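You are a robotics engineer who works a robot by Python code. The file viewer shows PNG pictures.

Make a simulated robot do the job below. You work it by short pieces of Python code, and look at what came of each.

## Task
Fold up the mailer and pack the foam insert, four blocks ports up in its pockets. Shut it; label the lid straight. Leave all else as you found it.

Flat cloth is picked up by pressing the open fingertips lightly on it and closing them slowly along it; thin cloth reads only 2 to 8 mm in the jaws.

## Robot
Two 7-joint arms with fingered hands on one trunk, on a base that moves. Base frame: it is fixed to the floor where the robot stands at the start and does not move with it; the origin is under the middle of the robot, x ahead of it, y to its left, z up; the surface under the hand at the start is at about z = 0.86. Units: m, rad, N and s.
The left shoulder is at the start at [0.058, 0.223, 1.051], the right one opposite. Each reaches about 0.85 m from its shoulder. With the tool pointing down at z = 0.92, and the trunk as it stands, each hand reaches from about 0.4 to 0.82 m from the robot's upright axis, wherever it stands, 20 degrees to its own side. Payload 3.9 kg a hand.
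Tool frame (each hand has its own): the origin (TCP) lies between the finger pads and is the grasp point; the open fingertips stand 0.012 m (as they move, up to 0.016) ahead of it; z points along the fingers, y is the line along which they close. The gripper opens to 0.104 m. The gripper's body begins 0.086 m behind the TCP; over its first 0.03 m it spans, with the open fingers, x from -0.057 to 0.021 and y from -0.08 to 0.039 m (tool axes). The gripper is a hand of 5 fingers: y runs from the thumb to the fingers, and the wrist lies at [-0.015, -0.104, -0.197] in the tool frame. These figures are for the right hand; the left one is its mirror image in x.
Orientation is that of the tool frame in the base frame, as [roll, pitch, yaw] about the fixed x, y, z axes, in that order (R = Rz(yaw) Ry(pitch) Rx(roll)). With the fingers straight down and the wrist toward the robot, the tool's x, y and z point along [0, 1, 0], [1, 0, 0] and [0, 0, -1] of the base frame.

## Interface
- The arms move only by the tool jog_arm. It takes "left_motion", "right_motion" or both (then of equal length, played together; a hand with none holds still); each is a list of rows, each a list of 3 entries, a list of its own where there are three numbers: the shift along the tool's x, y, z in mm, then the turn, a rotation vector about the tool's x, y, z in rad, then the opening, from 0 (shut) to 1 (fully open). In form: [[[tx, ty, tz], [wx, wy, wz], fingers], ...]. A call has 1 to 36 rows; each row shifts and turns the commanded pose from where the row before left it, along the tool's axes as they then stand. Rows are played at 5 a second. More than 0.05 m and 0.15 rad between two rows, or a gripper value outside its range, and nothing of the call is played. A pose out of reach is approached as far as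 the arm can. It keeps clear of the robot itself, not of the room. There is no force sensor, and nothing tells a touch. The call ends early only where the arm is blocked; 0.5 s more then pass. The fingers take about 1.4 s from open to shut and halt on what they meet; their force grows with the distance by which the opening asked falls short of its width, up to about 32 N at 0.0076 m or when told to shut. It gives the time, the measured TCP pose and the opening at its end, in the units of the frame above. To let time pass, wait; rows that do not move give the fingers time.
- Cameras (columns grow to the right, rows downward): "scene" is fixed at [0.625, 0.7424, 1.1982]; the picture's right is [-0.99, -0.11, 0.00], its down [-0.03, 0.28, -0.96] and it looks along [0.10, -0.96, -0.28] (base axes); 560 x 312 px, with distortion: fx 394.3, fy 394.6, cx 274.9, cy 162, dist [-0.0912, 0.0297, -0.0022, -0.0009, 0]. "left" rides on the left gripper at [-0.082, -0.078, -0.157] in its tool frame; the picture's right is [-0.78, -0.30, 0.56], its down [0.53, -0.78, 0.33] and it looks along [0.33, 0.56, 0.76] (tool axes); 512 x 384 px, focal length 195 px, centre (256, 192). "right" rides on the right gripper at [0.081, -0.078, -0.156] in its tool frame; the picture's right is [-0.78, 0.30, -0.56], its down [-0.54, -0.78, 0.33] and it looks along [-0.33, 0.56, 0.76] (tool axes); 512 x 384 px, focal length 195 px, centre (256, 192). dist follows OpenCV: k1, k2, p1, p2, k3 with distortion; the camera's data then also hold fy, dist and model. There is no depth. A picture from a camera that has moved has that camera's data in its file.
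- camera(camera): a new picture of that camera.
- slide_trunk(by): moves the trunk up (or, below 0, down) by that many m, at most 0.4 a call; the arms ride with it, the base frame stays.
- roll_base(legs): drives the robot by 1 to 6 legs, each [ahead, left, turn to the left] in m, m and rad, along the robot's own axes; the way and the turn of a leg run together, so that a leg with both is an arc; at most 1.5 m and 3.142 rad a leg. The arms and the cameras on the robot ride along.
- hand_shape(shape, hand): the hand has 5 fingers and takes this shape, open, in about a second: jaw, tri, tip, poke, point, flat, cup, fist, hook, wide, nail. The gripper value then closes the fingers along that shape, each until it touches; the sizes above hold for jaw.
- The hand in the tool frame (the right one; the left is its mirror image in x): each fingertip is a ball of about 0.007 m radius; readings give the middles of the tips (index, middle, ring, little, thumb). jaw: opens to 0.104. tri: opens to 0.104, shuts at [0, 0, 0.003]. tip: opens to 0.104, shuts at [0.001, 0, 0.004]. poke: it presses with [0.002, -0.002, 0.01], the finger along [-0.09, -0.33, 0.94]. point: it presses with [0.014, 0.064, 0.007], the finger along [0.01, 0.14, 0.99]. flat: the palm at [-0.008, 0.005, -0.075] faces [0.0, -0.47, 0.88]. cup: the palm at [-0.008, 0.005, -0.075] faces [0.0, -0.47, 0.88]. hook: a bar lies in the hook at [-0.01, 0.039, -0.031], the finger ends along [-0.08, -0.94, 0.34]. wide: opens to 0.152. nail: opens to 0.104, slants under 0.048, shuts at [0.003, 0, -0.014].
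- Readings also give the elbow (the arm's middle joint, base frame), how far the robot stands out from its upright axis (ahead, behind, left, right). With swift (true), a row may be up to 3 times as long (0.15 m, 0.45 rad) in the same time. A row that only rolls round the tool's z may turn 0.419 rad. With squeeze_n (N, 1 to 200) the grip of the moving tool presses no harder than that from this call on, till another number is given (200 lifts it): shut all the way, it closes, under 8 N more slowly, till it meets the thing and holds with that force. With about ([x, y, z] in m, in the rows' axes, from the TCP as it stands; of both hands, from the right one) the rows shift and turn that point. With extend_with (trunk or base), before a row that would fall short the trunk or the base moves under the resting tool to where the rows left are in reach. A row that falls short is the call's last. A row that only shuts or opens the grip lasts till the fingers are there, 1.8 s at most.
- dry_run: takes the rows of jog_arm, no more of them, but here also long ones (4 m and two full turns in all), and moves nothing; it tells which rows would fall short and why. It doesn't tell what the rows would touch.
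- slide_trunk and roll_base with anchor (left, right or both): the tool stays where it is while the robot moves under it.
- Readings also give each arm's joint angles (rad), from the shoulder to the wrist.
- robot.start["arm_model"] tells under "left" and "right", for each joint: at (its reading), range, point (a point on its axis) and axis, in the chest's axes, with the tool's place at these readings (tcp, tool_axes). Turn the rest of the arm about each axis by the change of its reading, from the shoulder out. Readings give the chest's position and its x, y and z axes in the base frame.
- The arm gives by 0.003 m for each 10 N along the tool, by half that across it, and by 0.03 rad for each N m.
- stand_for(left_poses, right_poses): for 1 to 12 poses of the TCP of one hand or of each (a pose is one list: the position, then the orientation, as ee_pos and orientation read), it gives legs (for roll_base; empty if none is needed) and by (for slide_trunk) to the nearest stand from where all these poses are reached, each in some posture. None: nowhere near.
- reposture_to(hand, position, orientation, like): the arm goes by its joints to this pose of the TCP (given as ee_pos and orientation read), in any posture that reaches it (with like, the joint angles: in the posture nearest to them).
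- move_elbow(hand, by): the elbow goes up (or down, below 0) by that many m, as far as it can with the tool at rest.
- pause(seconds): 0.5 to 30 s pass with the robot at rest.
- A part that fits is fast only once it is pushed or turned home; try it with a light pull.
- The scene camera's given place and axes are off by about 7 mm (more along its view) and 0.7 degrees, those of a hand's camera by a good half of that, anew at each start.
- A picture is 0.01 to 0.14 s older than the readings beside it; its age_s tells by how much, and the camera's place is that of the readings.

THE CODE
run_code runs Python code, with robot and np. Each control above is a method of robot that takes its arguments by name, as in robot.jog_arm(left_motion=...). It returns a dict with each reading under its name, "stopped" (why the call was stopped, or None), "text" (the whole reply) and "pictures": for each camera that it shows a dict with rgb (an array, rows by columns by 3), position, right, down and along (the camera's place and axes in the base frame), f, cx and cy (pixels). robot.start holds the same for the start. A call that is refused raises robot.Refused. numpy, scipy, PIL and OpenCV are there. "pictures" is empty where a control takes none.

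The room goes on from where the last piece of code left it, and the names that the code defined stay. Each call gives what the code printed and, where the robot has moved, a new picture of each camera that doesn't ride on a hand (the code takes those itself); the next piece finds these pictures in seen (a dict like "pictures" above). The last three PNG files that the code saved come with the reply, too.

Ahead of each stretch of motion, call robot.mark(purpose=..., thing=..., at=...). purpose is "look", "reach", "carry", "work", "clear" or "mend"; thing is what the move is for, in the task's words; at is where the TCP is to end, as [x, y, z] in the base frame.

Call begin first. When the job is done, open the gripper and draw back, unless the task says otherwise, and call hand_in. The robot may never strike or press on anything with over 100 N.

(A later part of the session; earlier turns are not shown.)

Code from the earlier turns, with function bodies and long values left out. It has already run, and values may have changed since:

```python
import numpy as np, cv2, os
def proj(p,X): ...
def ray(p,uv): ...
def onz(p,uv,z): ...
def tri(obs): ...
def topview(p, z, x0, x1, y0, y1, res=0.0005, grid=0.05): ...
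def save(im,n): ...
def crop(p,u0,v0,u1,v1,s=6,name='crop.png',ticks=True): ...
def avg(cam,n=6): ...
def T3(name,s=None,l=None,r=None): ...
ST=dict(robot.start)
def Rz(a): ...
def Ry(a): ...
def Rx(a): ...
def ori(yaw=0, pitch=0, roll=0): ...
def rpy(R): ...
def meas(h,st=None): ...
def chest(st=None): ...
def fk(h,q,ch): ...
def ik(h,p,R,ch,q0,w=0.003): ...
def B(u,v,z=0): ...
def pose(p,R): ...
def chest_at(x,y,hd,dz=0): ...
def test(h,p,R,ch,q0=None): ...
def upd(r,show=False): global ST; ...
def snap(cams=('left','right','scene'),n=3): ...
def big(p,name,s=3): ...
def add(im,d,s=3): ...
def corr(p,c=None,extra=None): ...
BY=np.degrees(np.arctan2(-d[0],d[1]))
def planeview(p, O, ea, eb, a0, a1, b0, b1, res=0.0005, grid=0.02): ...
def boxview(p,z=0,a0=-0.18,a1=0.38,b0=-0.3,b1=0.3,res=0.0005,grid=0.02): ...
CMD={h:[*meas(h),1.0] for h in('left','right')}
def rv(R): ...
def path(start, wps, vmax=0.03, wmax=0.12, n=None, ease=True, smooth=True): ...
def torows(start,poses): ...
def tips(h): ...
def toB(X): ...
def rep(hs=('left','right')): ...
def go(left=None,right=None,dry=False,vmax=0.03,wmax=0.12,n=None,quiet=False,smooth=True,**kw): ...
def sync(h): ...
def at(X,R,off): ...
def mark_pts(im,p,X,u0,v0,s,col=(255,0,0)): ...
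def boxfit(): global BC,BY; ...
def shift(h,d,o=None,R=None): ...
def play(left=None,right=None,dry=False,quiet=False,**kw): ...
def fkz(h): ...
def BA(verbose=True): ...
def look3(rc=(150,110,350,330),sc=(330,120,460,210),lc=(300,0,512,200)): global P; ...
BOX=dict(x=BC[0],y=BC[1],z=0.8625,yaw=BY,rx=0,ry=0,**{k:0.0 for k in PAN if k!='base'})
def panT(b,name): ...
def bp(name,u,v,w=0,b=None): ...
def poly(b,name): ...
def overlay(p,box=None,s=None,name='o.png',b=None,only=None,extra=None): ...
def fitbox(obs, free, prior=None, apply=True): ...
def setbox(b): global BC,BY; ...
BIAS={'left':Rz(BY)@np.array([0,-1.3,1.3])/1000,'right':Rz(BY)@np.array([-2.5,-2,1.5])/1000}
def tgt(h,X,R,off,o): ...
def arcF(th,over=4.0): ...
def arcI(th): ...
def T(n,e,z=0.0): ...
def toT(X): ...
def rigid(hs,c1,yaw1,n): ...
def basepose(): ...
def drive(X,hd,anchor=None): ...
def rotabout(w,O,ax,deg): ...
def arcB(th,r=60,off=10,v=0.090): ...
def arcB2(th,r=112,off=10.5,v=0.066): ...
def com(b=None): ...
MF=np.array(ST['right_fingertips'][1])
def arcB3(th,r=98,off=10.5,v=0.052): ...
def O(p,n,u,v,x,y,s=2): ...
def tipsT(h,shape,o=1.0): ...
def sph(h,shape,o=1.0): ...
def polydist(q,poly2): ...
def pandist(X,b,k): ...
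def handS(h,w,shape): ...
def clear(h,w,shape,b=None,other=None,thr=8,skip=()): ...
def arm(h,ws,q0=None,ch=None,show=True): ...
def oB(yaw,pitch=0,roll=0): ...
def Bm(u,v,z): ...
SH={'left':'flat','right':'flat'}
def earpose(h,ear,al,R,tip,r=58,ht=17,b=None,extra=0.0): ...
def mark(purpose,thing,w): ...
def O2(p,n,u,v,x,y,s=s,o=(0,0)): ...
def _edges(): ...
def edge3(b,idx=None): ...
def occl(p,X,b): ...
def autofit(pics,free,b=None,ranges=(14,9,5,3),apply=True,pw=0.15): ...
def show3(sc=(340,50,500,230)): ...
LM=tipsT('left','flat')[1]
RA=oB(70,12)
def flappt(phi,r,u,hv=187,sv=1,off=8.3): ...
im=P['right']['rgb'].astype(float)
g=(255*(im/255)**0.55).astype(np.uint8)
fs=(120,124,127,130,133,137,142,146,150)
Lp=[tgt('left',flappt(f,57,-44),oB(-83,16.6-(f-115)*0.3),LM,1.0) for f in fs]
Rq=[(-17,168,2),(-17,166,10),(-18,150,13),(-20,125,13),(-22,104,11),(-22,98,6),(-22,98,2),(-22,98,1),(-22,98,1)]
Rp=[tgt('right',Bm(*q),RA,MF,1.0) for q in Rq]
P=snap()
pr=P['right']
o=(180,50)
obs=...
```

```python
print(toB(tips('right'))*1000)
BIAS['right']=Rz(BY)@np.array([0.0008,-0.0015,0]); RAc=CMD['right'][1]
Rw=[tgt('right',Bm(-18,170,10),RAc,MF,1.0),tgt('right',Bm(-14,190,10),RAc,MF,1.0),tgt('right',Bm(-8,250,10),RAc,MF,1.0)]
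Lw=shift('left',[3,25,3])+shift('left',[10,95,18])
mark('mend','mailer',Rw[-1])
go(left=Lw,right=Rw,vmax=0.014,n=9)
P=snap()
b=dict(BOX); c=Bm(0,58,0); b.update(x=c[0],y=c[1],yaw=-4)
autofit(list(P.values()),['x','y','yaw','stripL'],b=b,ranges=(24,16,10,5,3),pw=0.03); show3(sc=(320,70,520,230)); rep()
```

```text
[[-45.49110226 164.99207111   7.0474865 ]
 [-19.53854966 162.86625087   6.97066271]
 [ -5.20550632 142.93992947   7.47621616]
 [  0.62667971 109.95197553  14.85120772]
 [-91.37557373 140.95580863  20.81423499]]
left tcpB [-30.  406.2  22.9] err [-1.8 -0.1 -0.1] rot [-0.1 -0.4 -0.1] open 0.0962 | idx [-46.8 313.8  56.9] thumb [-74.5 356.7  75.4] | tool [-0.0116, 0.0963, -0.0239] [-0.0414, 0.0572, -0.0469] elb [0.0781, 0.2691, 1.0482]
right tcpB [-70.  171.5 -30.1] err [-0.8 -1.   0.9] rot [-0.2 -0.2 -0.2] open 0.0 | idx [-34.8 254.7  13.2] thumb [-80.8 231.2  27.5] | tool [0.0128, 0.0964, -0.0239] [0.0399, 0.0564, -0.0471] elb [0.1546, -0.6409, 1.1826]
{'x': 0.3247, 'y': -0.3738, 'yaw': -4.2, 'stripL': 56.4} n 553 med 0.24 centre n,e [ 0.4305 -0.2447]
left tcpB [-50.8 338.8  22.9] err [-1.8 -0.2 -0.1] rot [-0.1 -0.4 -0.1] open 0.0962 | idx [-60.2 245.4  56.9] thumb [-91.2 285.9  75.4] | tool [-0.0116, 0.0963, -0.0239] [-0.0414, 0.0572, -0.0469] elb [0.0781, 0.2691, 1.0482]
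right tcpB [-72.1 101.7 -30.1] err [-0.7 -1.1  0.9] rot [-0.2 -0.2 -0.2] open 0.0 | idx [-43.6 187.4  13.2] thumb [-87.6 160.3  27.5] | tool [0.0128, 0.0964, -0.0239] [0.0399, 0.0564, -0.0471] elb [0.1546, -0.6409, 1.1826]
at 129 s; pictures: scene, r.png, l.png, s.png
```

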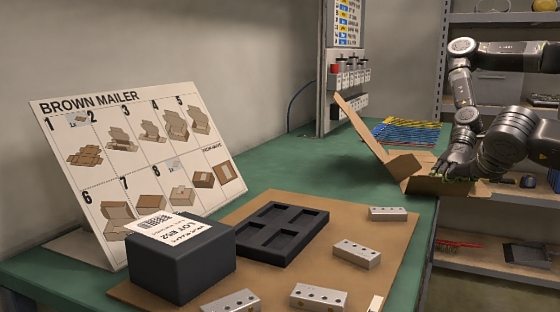

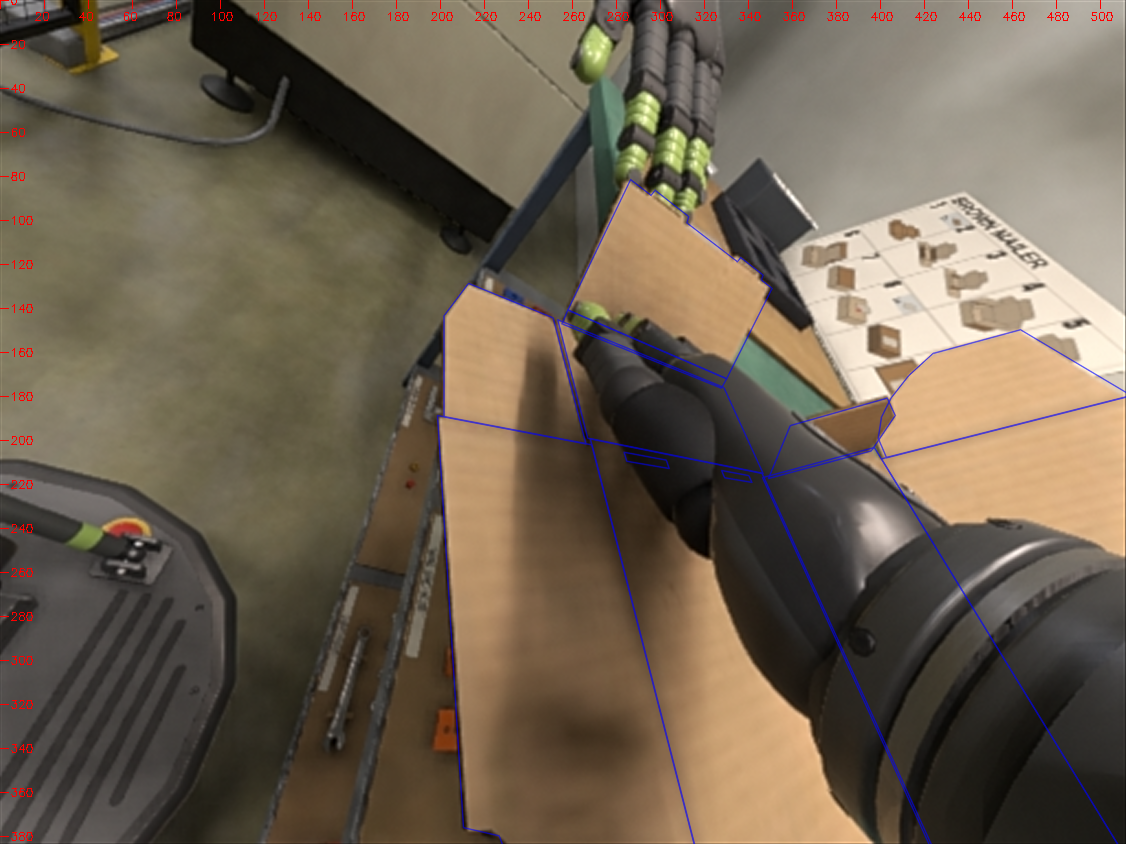

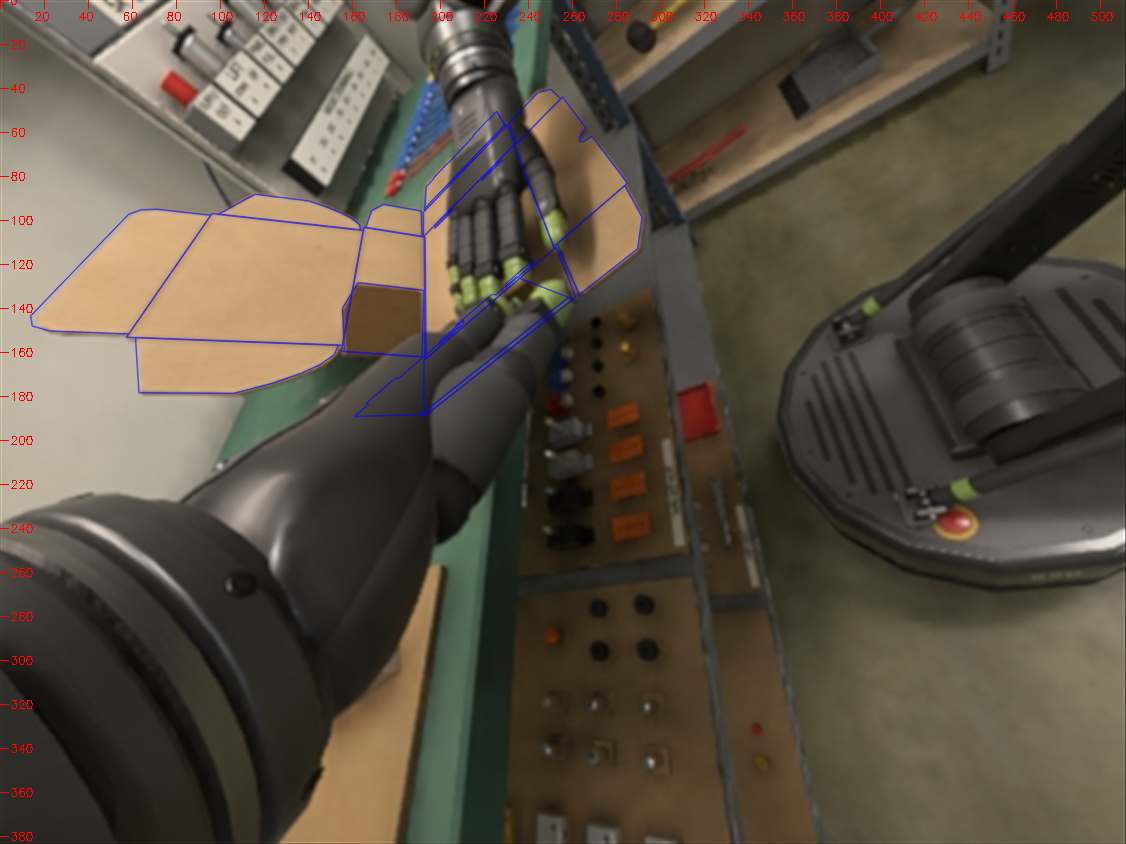

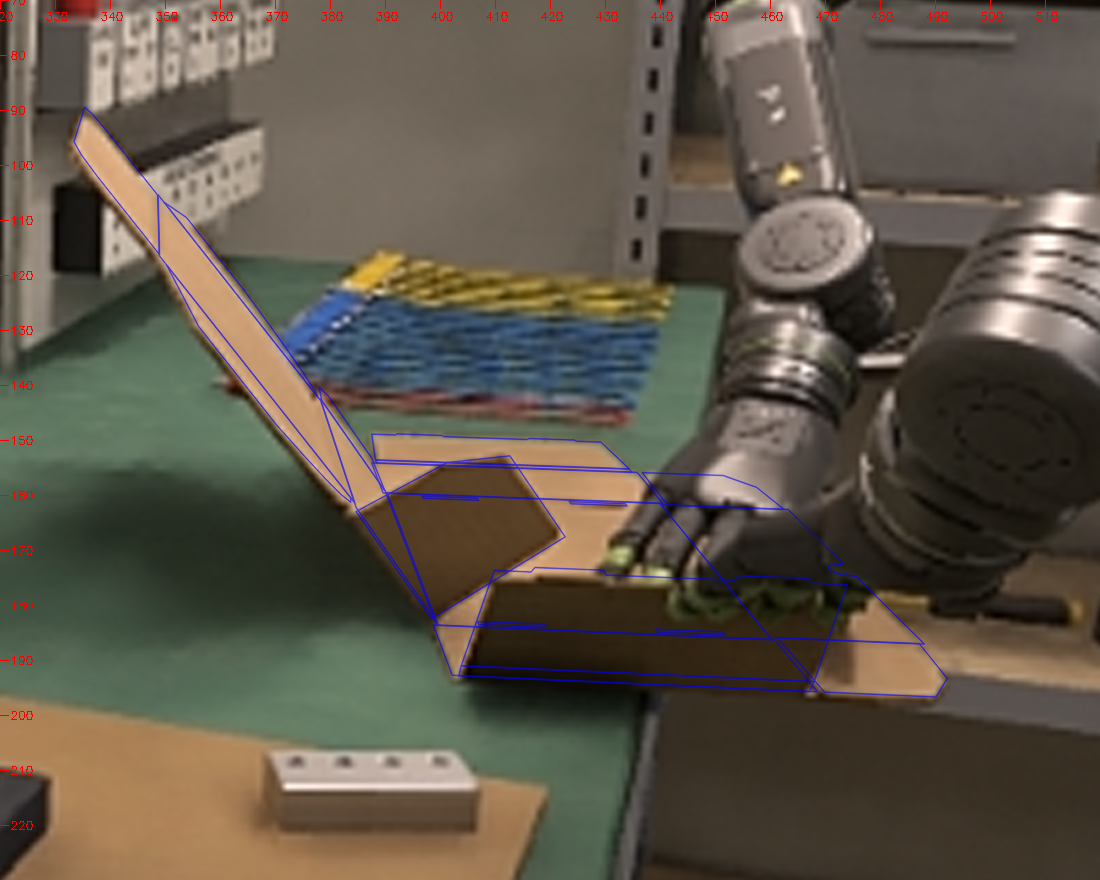

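```python
RH=oB(88,0)
HOV=tgt('right',Bm(-5,-45,32),RH,[0,0,0],1.0)
Rw=[tgt('right',Bm(-30,150,28),oB(66,11),MF,1.0),HOV]
ps=path(CMD['right'],Rw)
for w in ps: print(clear('right',w,'flat'))
_=arm('right',ps)
print(clear('right',HOV,'jaw',thr=30))
go(right=Rw,dry=True)
```

```text
['sideL:midT 8']
[]
[]
[]
[]
[]
[]
[]
right [ 1.67  0.36 -2.27  2.07  0.13 -0.32  1.39] err 0.0 0.0 elbB [-157. -282.  327.] wrB [-124.  -41.  146.]
right [ 1.74  0.42 -2.32  2.11  0.13 -0.26  1.38] err 0.0 0.0 elbB [-169. -297.  347.] wrB [-126.  -63.  159.]
right [ 1.85  0.43 -2.39  2.1   0.14 -0.14  1.37] err 0.0 0.0 elbB [-175. -299.  377.] wrB [-114.  -83.  174.]
right [ 1.95  0.41 -2.46  2.06  0.14  0.02  1.36] err 0.0 0.0 elbB [-180. -294.  407.] wrB [ -95. -101.  189.]
right [ 2.02  0.39 -2.52  1.99  0.12  0.17  1.37] err 0.0 0.0 elbB [-183. -286.  429.] wrB [ -72. -117.  203.]
right [ 2.06  0.37 -2.55  1.89  0.01  0.34  1.44] err 0.0 0.0 elbB [-183. -281.  439.] wrB [ -43. -132.  215.]
right [ 2.06  0.35 -2.55  1.75 -0.06  0.5   1.46] err 0.0 0.0 elbB [-180. -275.  439.] wrB [  -9. -144.  226.]
right [ 2.05  0.34 -2.54  1.69 -0.08  0.57  1.45] err 0.0 0.0 elbB [-177. -271.  438.] wrB [   5. -148.  229.]
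right [ 2.05  0.34 -2.54  1.69 -0.08  0.57  1.45] err 0.0 0.0 elbB [-177. -271.  438.] wrB [   5. -148.  229.]
['base:midT 21', 'sideR:thT 25', 'table:midT 24']
8 rows: ['every row is in reach']
at 129 s; pictures: scene
```

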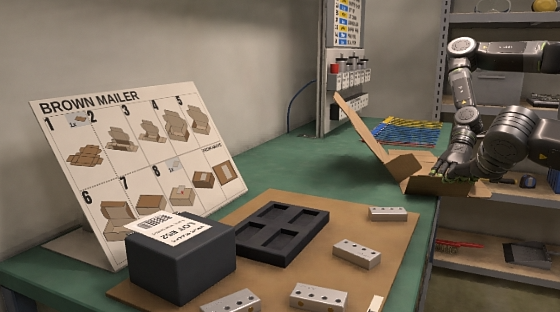

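```python
mark('reach','mailer base',HOV)
go(right=Rw)
upd(robot.hand_shape(shape='jaw',hand='right')); SH['right']='jaw'
BIAS['right']=meas('right')[0]-CMD['right'][0]; print(BIAS['right'],ST['right_fingertips'],ST['right_joint angles'])
HOLD=tgt('right',Bm(-5,-45,4),RH,[0,0,0],1.0)
BIAS['left']=meas('left')[0]-CMD['left'][0]
Lw=[tgt('left',flappt(54,57,-30),oB(-85,26),LM,1.0)]
go(right=[HOLD],left=Lw,n=4)
print(ST['right_fingertips'])
P=snap()
autofit(list(P.values()),['x','y','yaw','stripL','back','earBL']); show3(sc=(320,70,520,230))
```

```text
right tcpB [ -4.8 -46.8  32.2] err [ 1.1 -3.3  0.2] rot [-0.3  0.   0.2] open 0.0 | idx [-14.7  50.   55.6] thumb [-43.  11.  79.] | tool [0.0128, 0.0964, -0.0239] [0.0399, 0.0564, -0.0471] elb [0.1278, -0.6408, 1.2985]
[ 0.00052943 -0.00315008 -0.0002    ] [[0.0058, 0.0605, 0.0018], [-0.0123, 0.0617, 0.0037], [-0.0276, 0.0672, -0.0026], [-0.0454, 0.0605, -0.0208], [0.0106, -0.0505, 0.0044]] [2.047, 0.351, -2.525, 1.698, -0.129, 0.571, 1.496]
left tcpB [-48.9 310.8 -23.4] err [-1.6 -1.7  0.5] rot [ 0.  -0.4  0.2] open 0.0962 | idx [-54.1 233.9  40.2] thumb [-87.9 276.3  43.5] | tool [-0.0116, 0.0963, -0.0239] [-0.0414, 0.0572, -0.0469] elb [0.029, 0.2357, 0.9835]
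right tcpB [ -3.8 -44.6  11.8] err [ 1.9 -2.7  7.6] rot [ 1.1 -0.6  0.2] open 0.1 | idx [-7.7 14.7 10.4] thumb [  -5.1 -104.1   10.4] | tool [0.0057, 0.0591, 0.0026] [-0.0005, -0.0596, 0.0002] elb [0.129, -0.6513, 1.269]
[[0.0057, 0.0591, 0.0026], [-0.0113, 0.0577, 0.0038], [-0.0274, 0.0598, 0.0], [-0.0431, 0.0566, -0.0202], [-0.0005, -0.0596, 0.0002]]
{'x': 0.3251, 'y': -0.3766, 'yaw': -3.3, 'stripL': 55.4, 'back': 52.9, 'earBL': 87.3} n 602 med 0.3 centre n,e [ 0.4318 -0.2472]
at 134 s; pictures: scene, r.png, l.png, s.png
```

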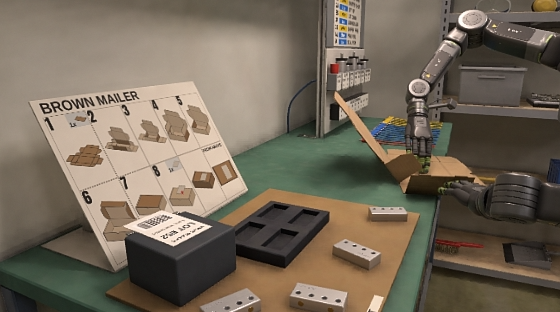

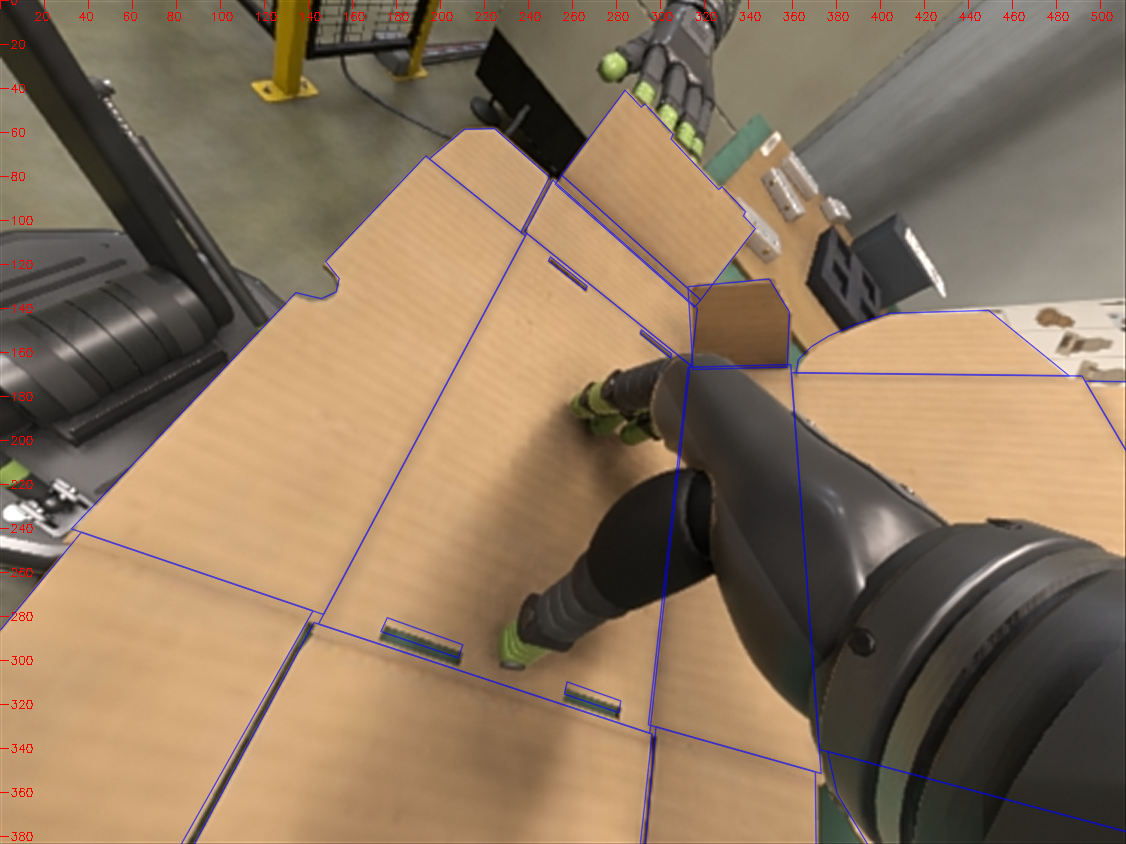

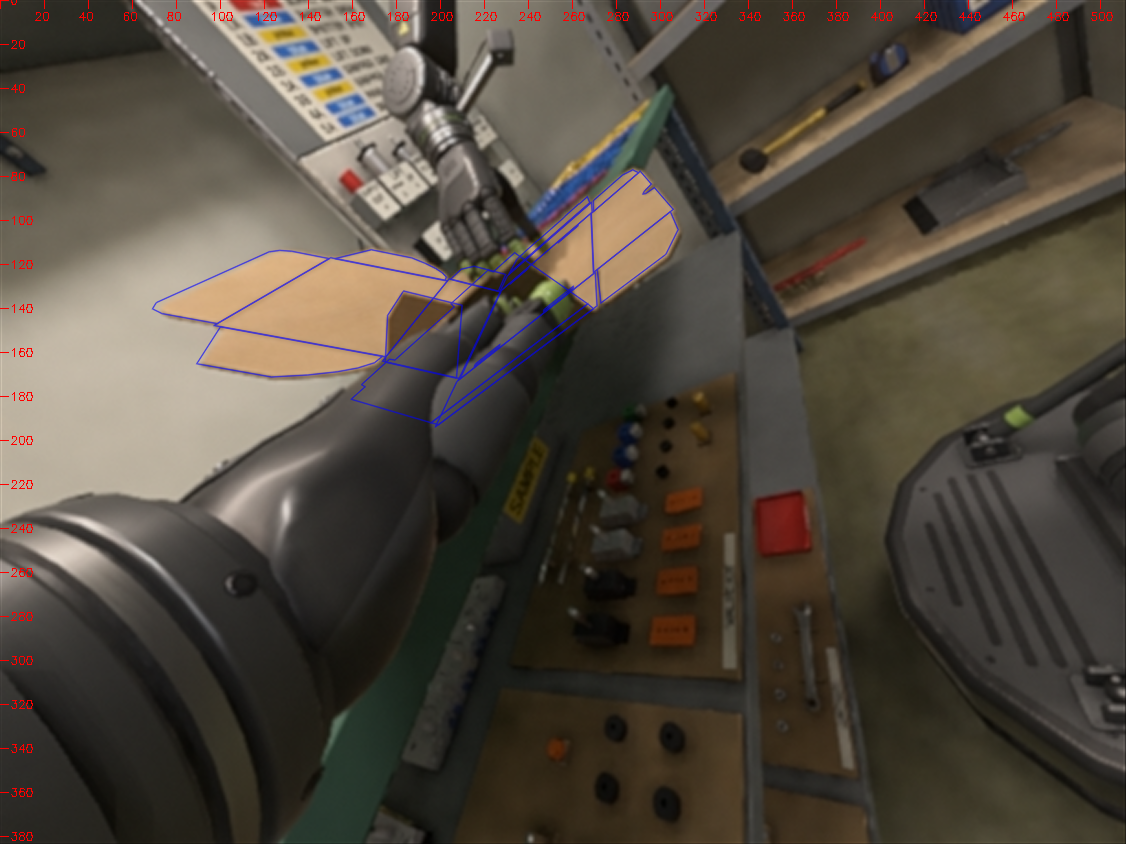

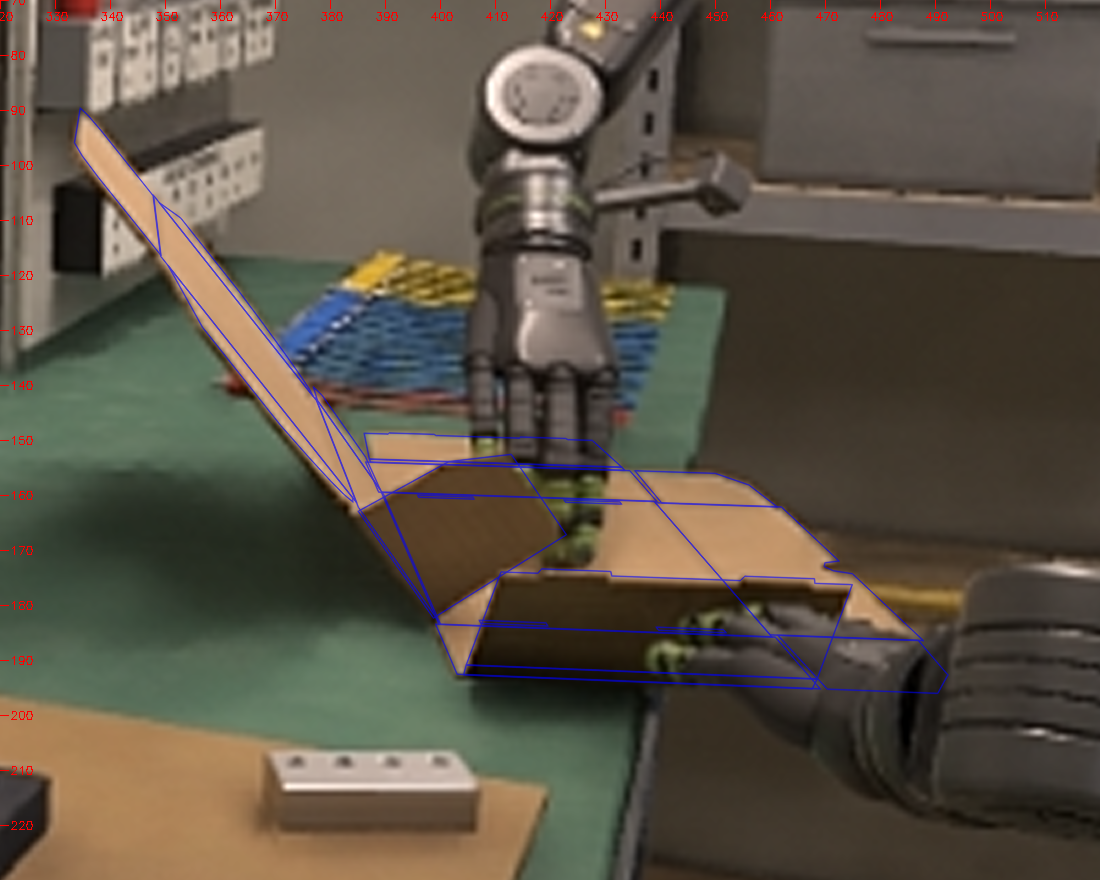

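```python
fs=(62,76,90,104,117,129,139,146,150)
Lp=[tgt('left',flappt(f,56,-24),oB(-88,26-(f-55)*0.24),LM,1.0) for f in fs]
print(clear('left',Lp[-1],'flat',dict(BOX,stripL=150),('right',CMD['right'],'jaw')))
mark('work','mailer left inner wall',Lp[-1])
play(left=Lp); rep(['right'])
P=snap(); BOX.update(stripL=148)
autofit(list(P.values()),['x','y','yaw','stripL','inL'],pw=0.03); 
crop(P['right'],200,50,380,190,6,'r.png'); overlay(P['right'],box=(200,50,380,190),s=6,name='l.png'); overlay(P['scene'],box=(380,130,500,220),name='s.png',s=8)
```

```text
['inL:midT 0']
left tcpB [-37.3 245.    8.5] err [ 0.2 -1.9 -0. ] rot [-0.2 -0.3  0. ] open 0.0962 | idx [-45.7 149.9  38. ] thumb [-77.  189.3  58.5] | tool [-0.0116, 0.0963, -0.0239] [-0.0414, 0.0572, -0.0469] elb [0.1519, 0.2306, 1.013]
right tcpB [ -5.1 -41.3  10.7] err [ 1.9 -2.2  6.5] rot [ 1.1 -0.6  0.1] open 0.0977 | idx [-7.9 18.   9.3] thumb [  -7.7 -100.     8.9] | tool [0.0057, 0.0591, 0.0026] [-0.0002, -0.0588, 0.0006] elb [0.1307, -0.6546, 1.2641]
{'x': 0.3258, 'y': -0.3785, 'yaw': -3.2, 'stripL': 133.5, 'inL': 17.9} n 553 med 0.31 centre n,e [ 0.433  -0.2487]
at 138 s; pictures: scene, r.png, l.png, s.png
```

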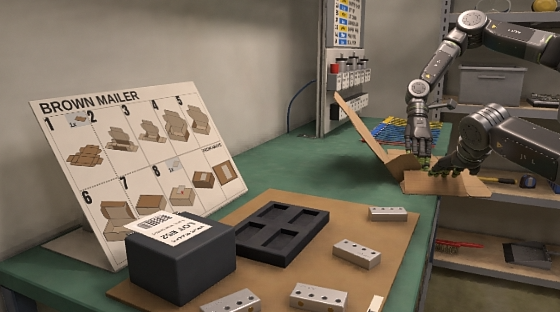

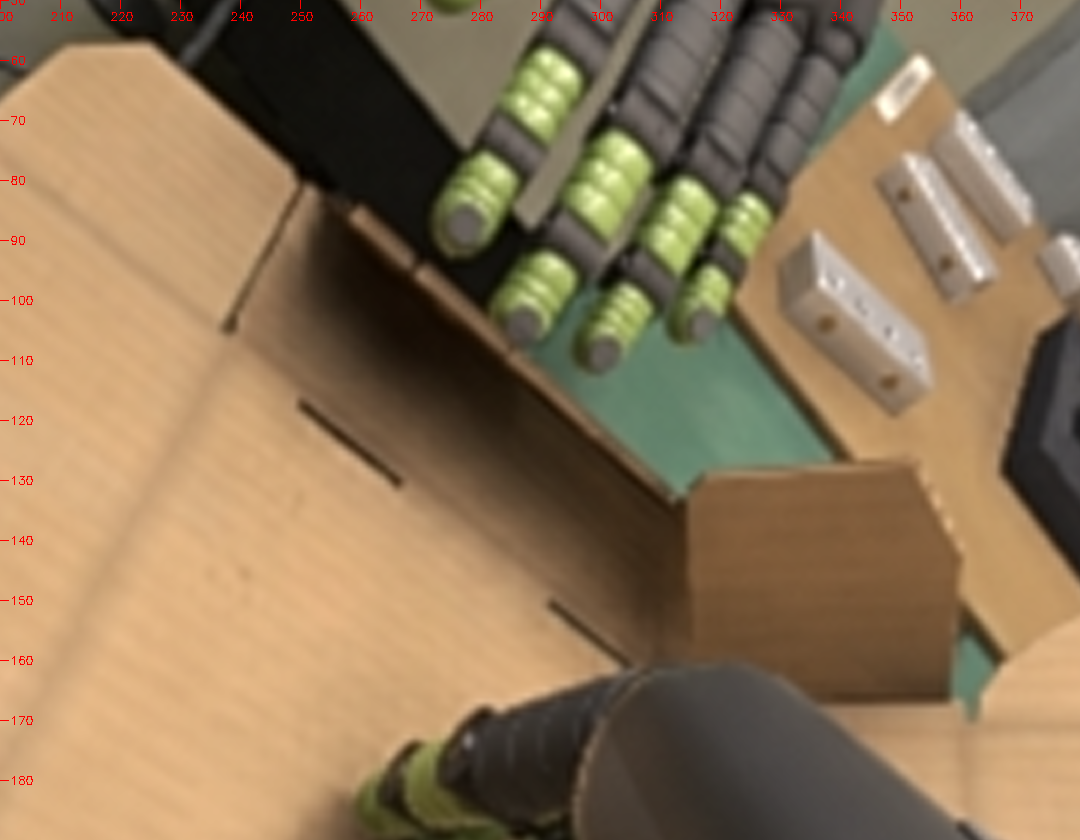

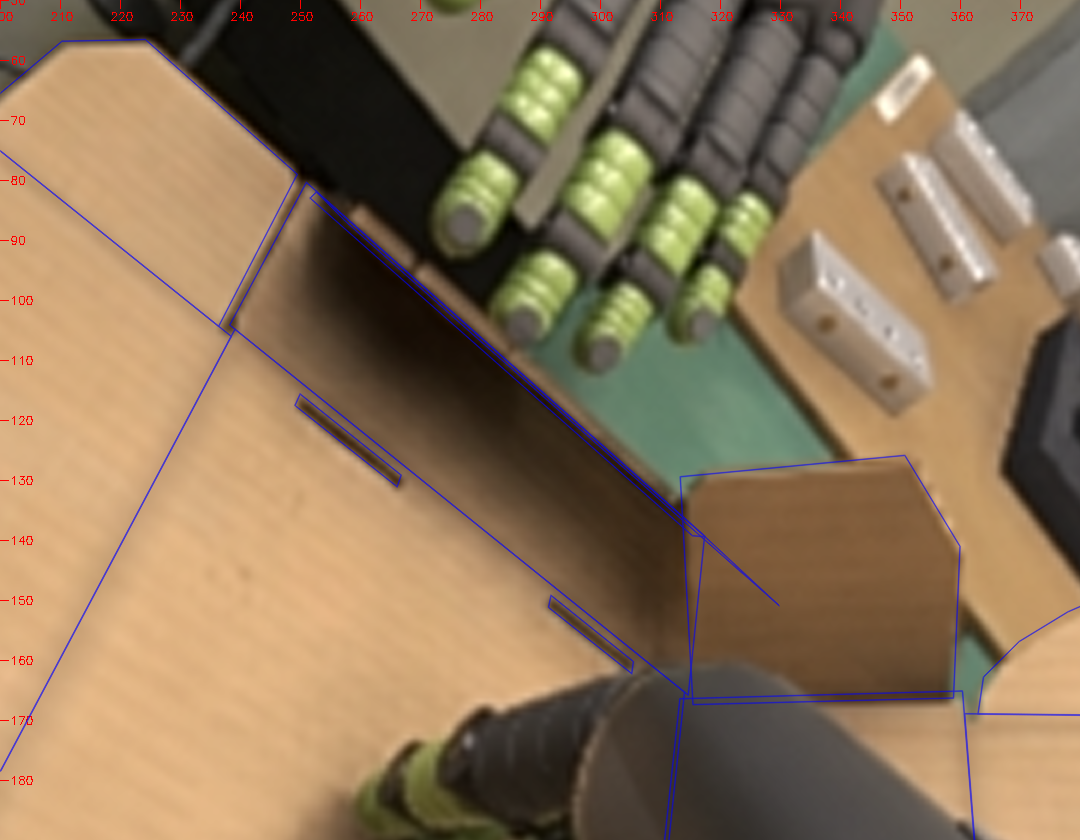

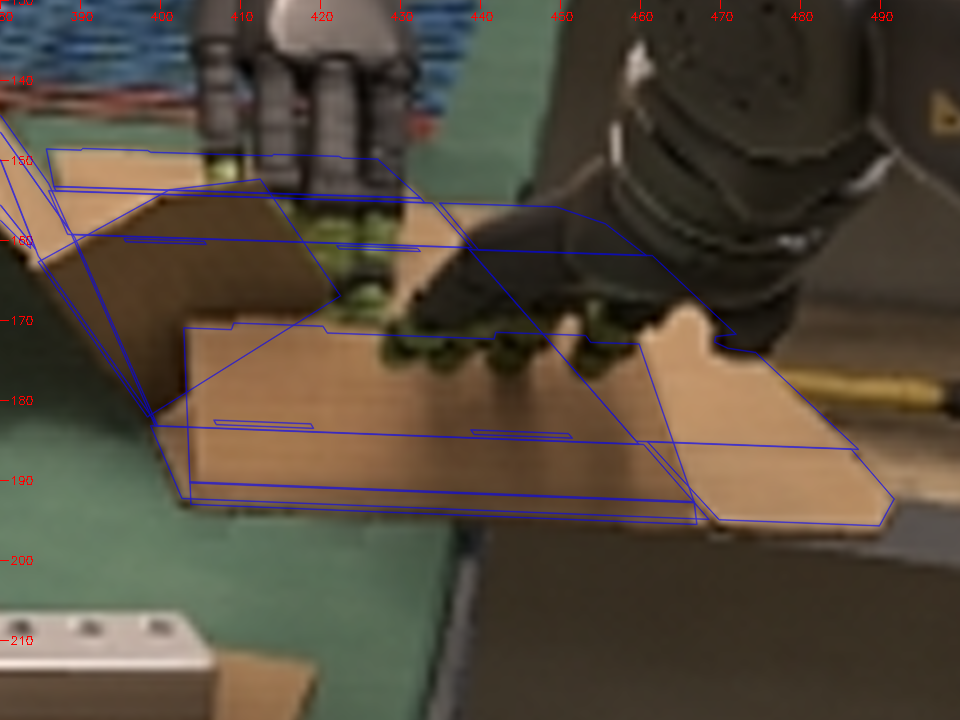

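```python
P=snap(n=8)
def gam(p,g=0.6): return (255*(p['rgb']/255.)**g).astype(np.uint8)
crop(gam(P['scene']),395,165,480,205,13,'s.png'); crop(gam(P['left']),200,110,320,230,9,'l.png'); overlay(P['left'],box=(200,110,320,230),s=9,name='r.png')
```

```text
at 139 s; pictures: s.png, l.png, r.png
```

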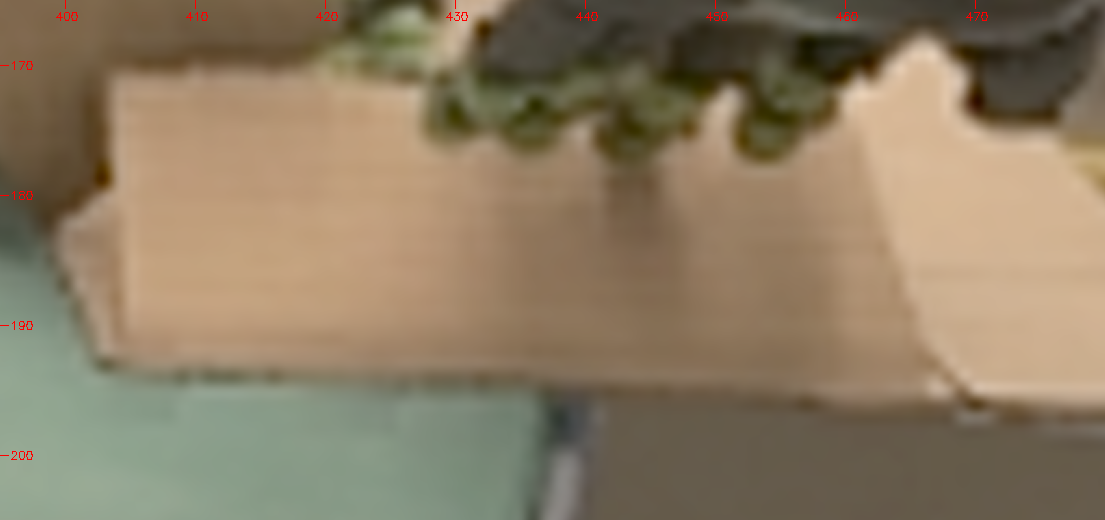

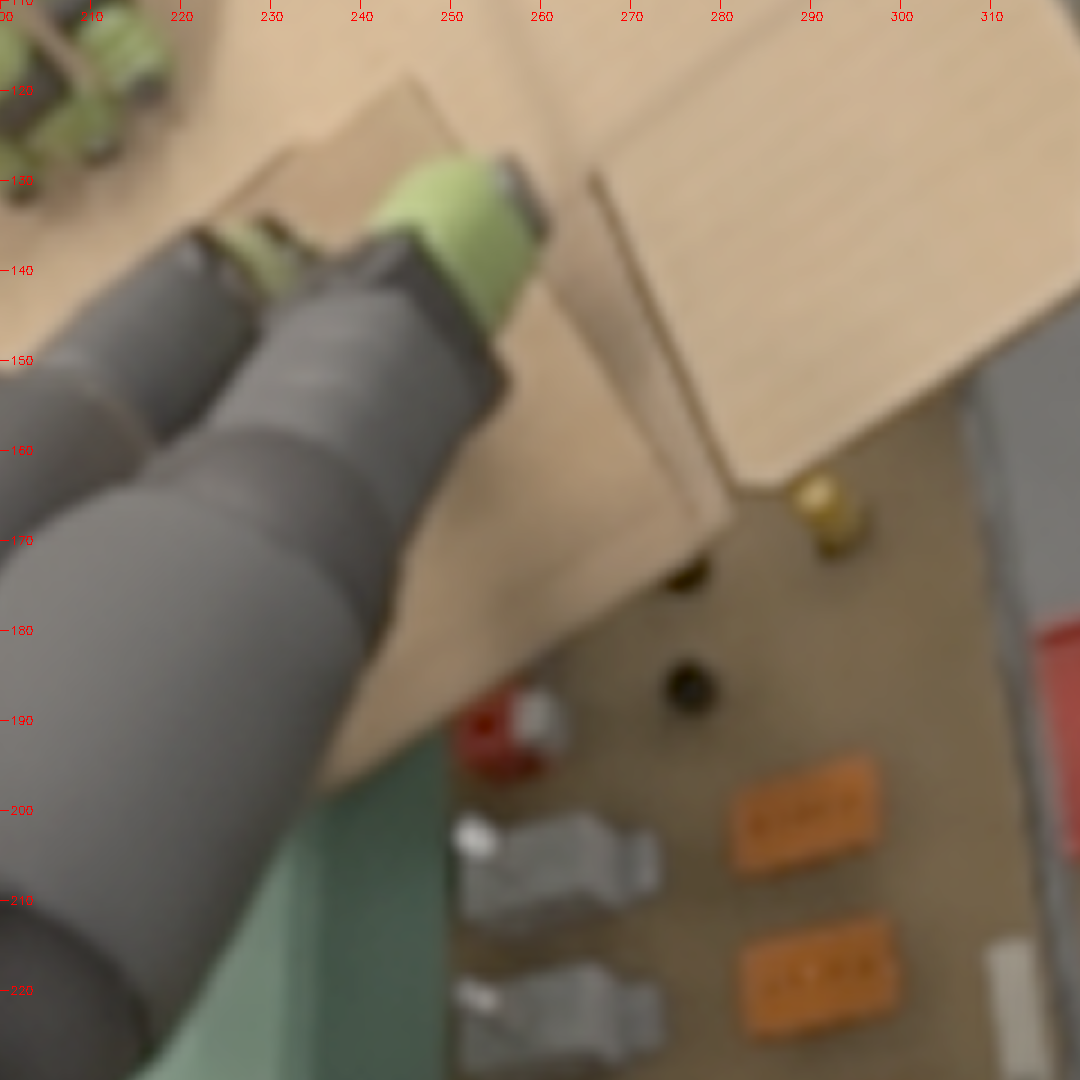

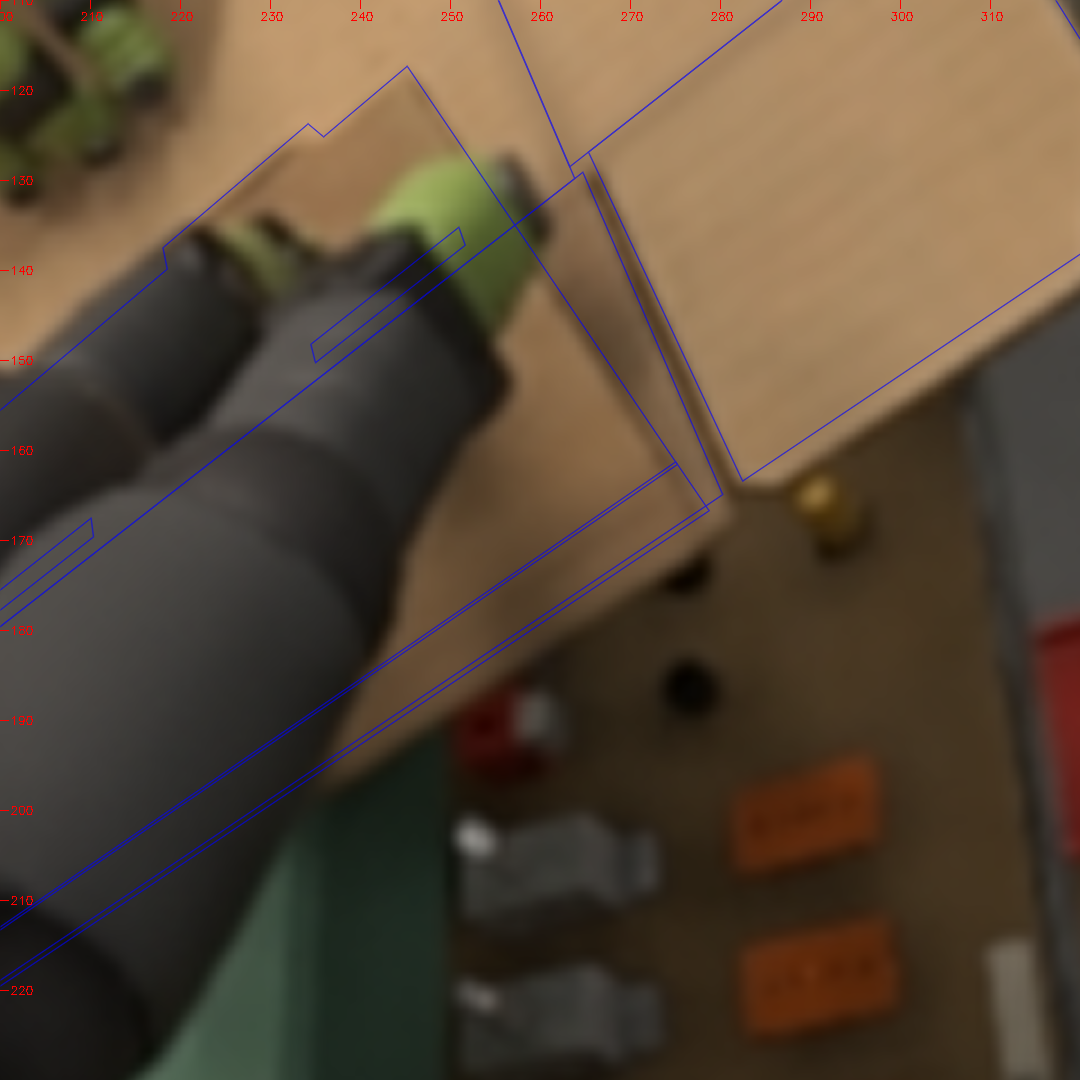

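```python
fs=(155,161,166,171,175,178)
Lp=[tgt('left',flappt(f,56,-18),oB(-88,3-(f-150)*0.3),LM,1.0) for f in fs]
mark('work','mailer left inner wall',Lp[-1])
play(left=Lp); rep(['right']); print(ST['left_fingertips'],(toB(tips('left'))*1000).round(1))
P=snap(n=6); BOX.update(stripL=160,inL=15)
autofit(list(P.values()),['x','y','yaw','stripL','inL','earBL'],pw=0.03); 
crop(gam(P['right']),220,60,380,190,7,'r.png'); crop(gam(P['left']),200,100,320,230,8,'l.png'); crop(gam(P['scene']),380,145,480,205,11,'s.png')
```

```text
left tcpB [-3.220e+01  2.366e+02  1.000e-01] err [-0.6 -1.6  0.6] rot [-0.8 -0.3 -0. ] open 0.0962 | idx [-40.5 138.4  16.1] thumb [-71.8 174.4  42. ] | tool [-0.0116, 0.0963, -0.0239] [-0.0414, 0.0572, -0.0469] elb [0.1792, 0.2036, 0.9952]
right tcpB [ -5.4 -39.7  10.2] err [ 2.4 -2.5  6. ] rot [ 1.1 -0.6  0.1] open 0.0952 | idx [-8.2 19.6  8.8] thumb [ -8.1 -98.4   8.4] | tool [0.0057, 0.0591, 0.0026] [-0.0002, -0.0588, 0.0006] elb [0.1307, -0.6546, 1.2641]
[[-0.0116, 0.0963, -0.0239], [0.0113, 0.1056, -0.0189], [0.0336, 0.097, -0.0242], [0.0549, 0.0736, -0.0332], [-0.0414, 0.0572, -0.0469]] [[-40.5 138.4  16.1]
 [-17.3 130.3  10.5]
 [  4.7 139.2  16.6]
 [ 25.1 162.5  27.6]
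 [-71.8 174.4  42. ]]
{'x': 0.3258, 'y': -0.3781, 'yaw': -3.2, 'stripL': 140.7, 'inL': 37.9, 'earBL': 87.1} n 536 med 0.36 centre n,e [ 0.4329 -0.2484]
at 141 s; pictures: scene, r.png, l.png, s.png
```

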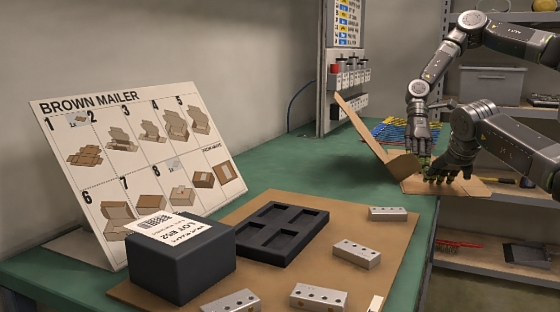

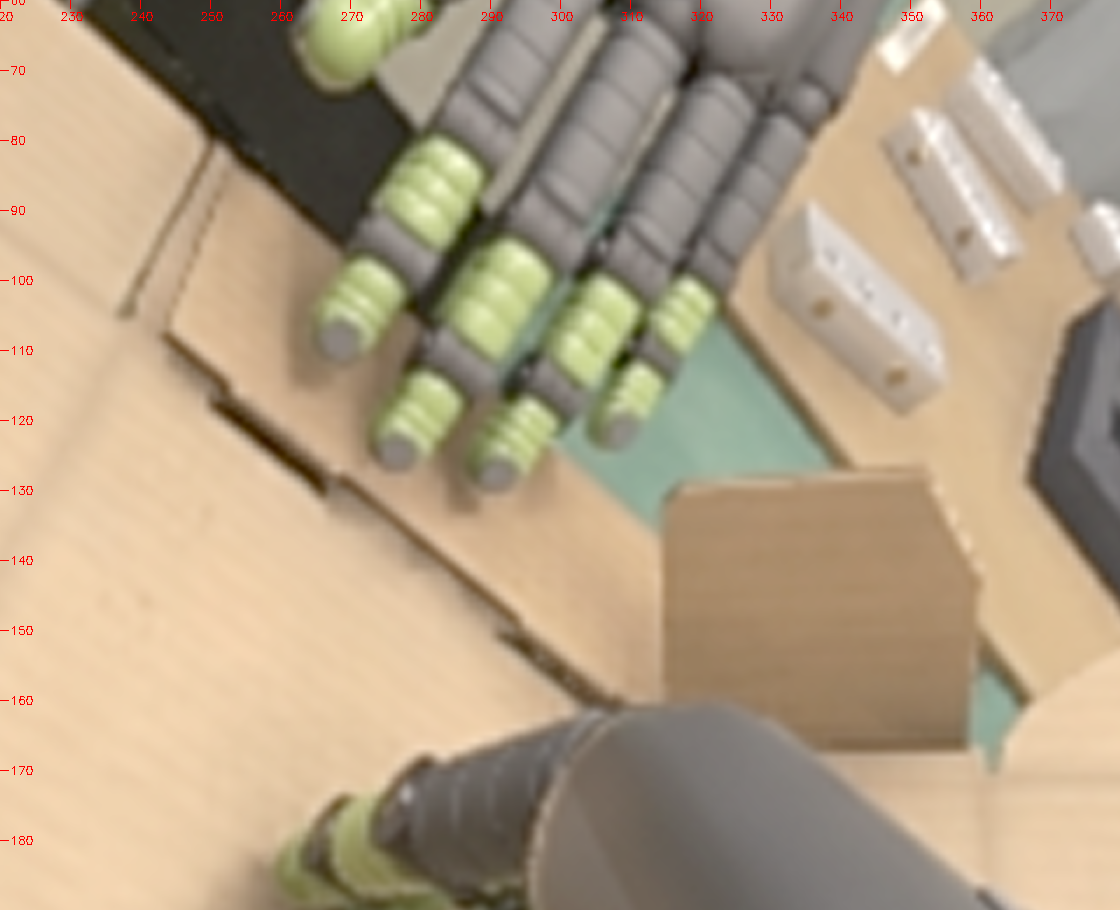

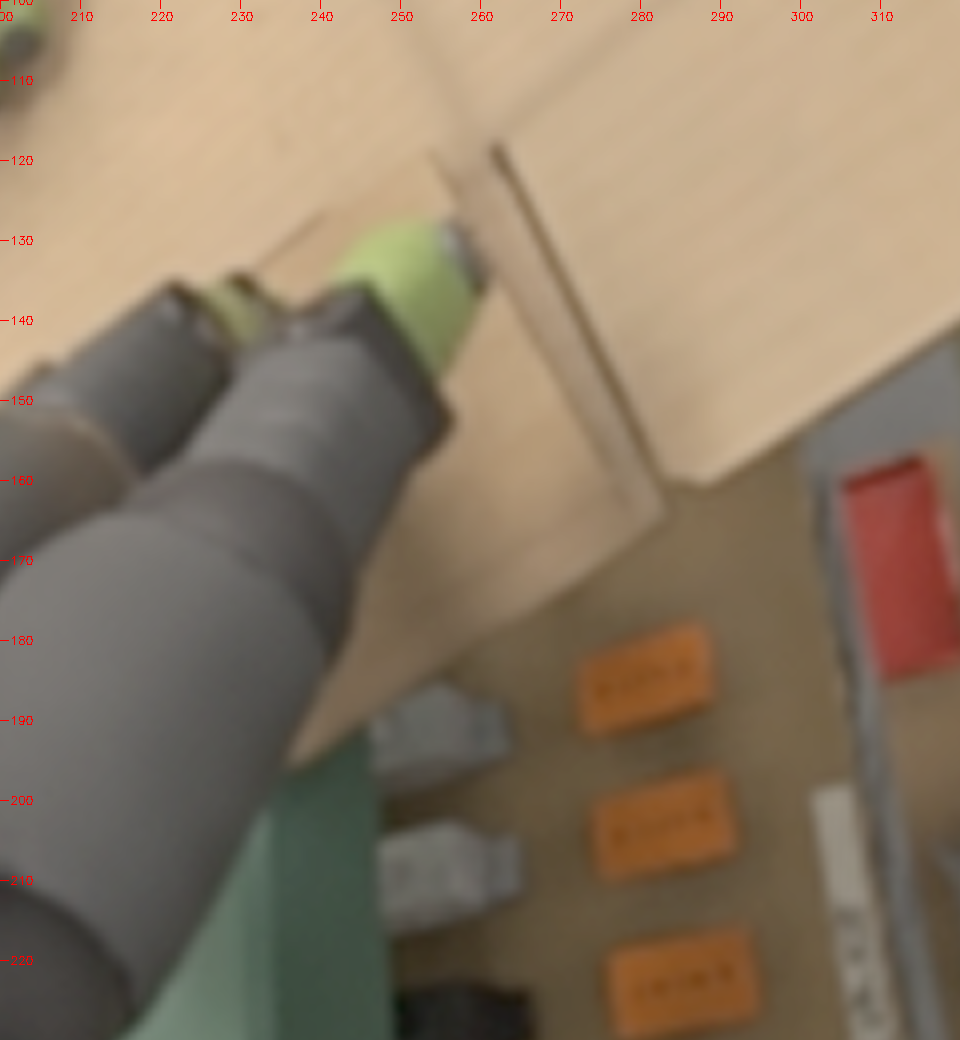

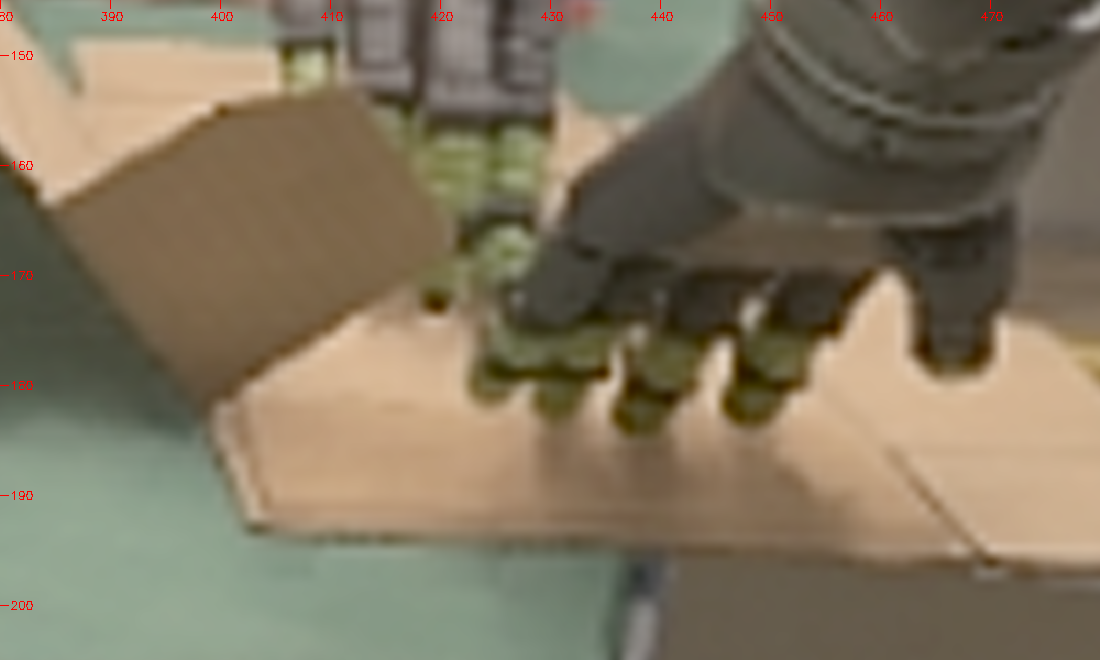

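```python
qr,ql,qs=corr(P['right']),corr(P['left']),corr(P['scene'])
for nm,a,c in [('inner corner',(243.5,107.7),(253.7,118.7)),('slit end',(237.6,105),(262,118.3)),('outer corner',(250.6,80.5),(283,164.3)),('strip root',(252.7,82.5),(279.3,166.7)),('tab',(250,117.2),(240.5,126.5))]:
    X,r=tri([(qr,np.array(a)),(ql,np.array(c))]); print(nm,(toB(X)*1000).round(1),r)
for s,i in((177,0),(160,17),(140,38),(90,88)):
    b=dict(BOX,stripL=s,inL=i); print(s,i,(toB(bp('inL',-71,261,-1.25,b))*1000).round(1),(toB(bp('inL',-75,194.5,-1.25,b))*1000).round(1), proj(qr,bp('inL',-71,261,-2.5,b)).round(1),proj(ql,bp('inL',-71,261,-2.5,b)).round(1))
print(proj(qr,bp('sideL',-79,117,0)),proj(ql,bp('sideL',-79,117,0)))
crop(gam(P['right'],0.8),232,72,272,122,20,'r.png'); crop(gam(P['left'],0.8),245,110,295,180,15,'l.png'); crop(gam(P['scene'],0.8),395,175,425,200,30,'s.png')
```

```text
inner corner [-70.4 114.8   3.2] [array([-0.5, -0.3]), array([-0.6,  0.3])]
slit end [-78.5 117.9  -1.7] [array([-0.6, -0.3]), array([-0.6,  0.4])]
outer corner [-77.7 189.6  -1.9] [array([0.1, 0. ]), array([ 0.1, -0.1])]
strip root [-73.2 189.5  -2. ] [array([0.1, 0.1]), array([ 0.2, -0.1])]
tab [-53.6 110.    2. ] [array([1.4, 0.6]), array([ 1.5, -0.8])]
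177 0 [-71.  113.1   2.6] [-75.  179.5  -0.9] [[242.6 107.4]] [[252.8 117.5]]
160 17 [-71.  113.5   4.8] [-75.  180.    1.3] [[243.5 106.2]] [[251.9 116.7]]
140 38 [-71.  114.8   5.9] [-75.  181.3   3.6] [[244.2 105.1]] [[251.7 116.8]]
90 88 [-71.  120.5   8.6] [-75.  187.    6.2] [[246.3 101.5]] [[251.9 118.7]]
[[237.16060945 103.95987205]] [[260.77584019 117.16321386]]
at 141 s; pictures: r.png, l.png, s.png
```

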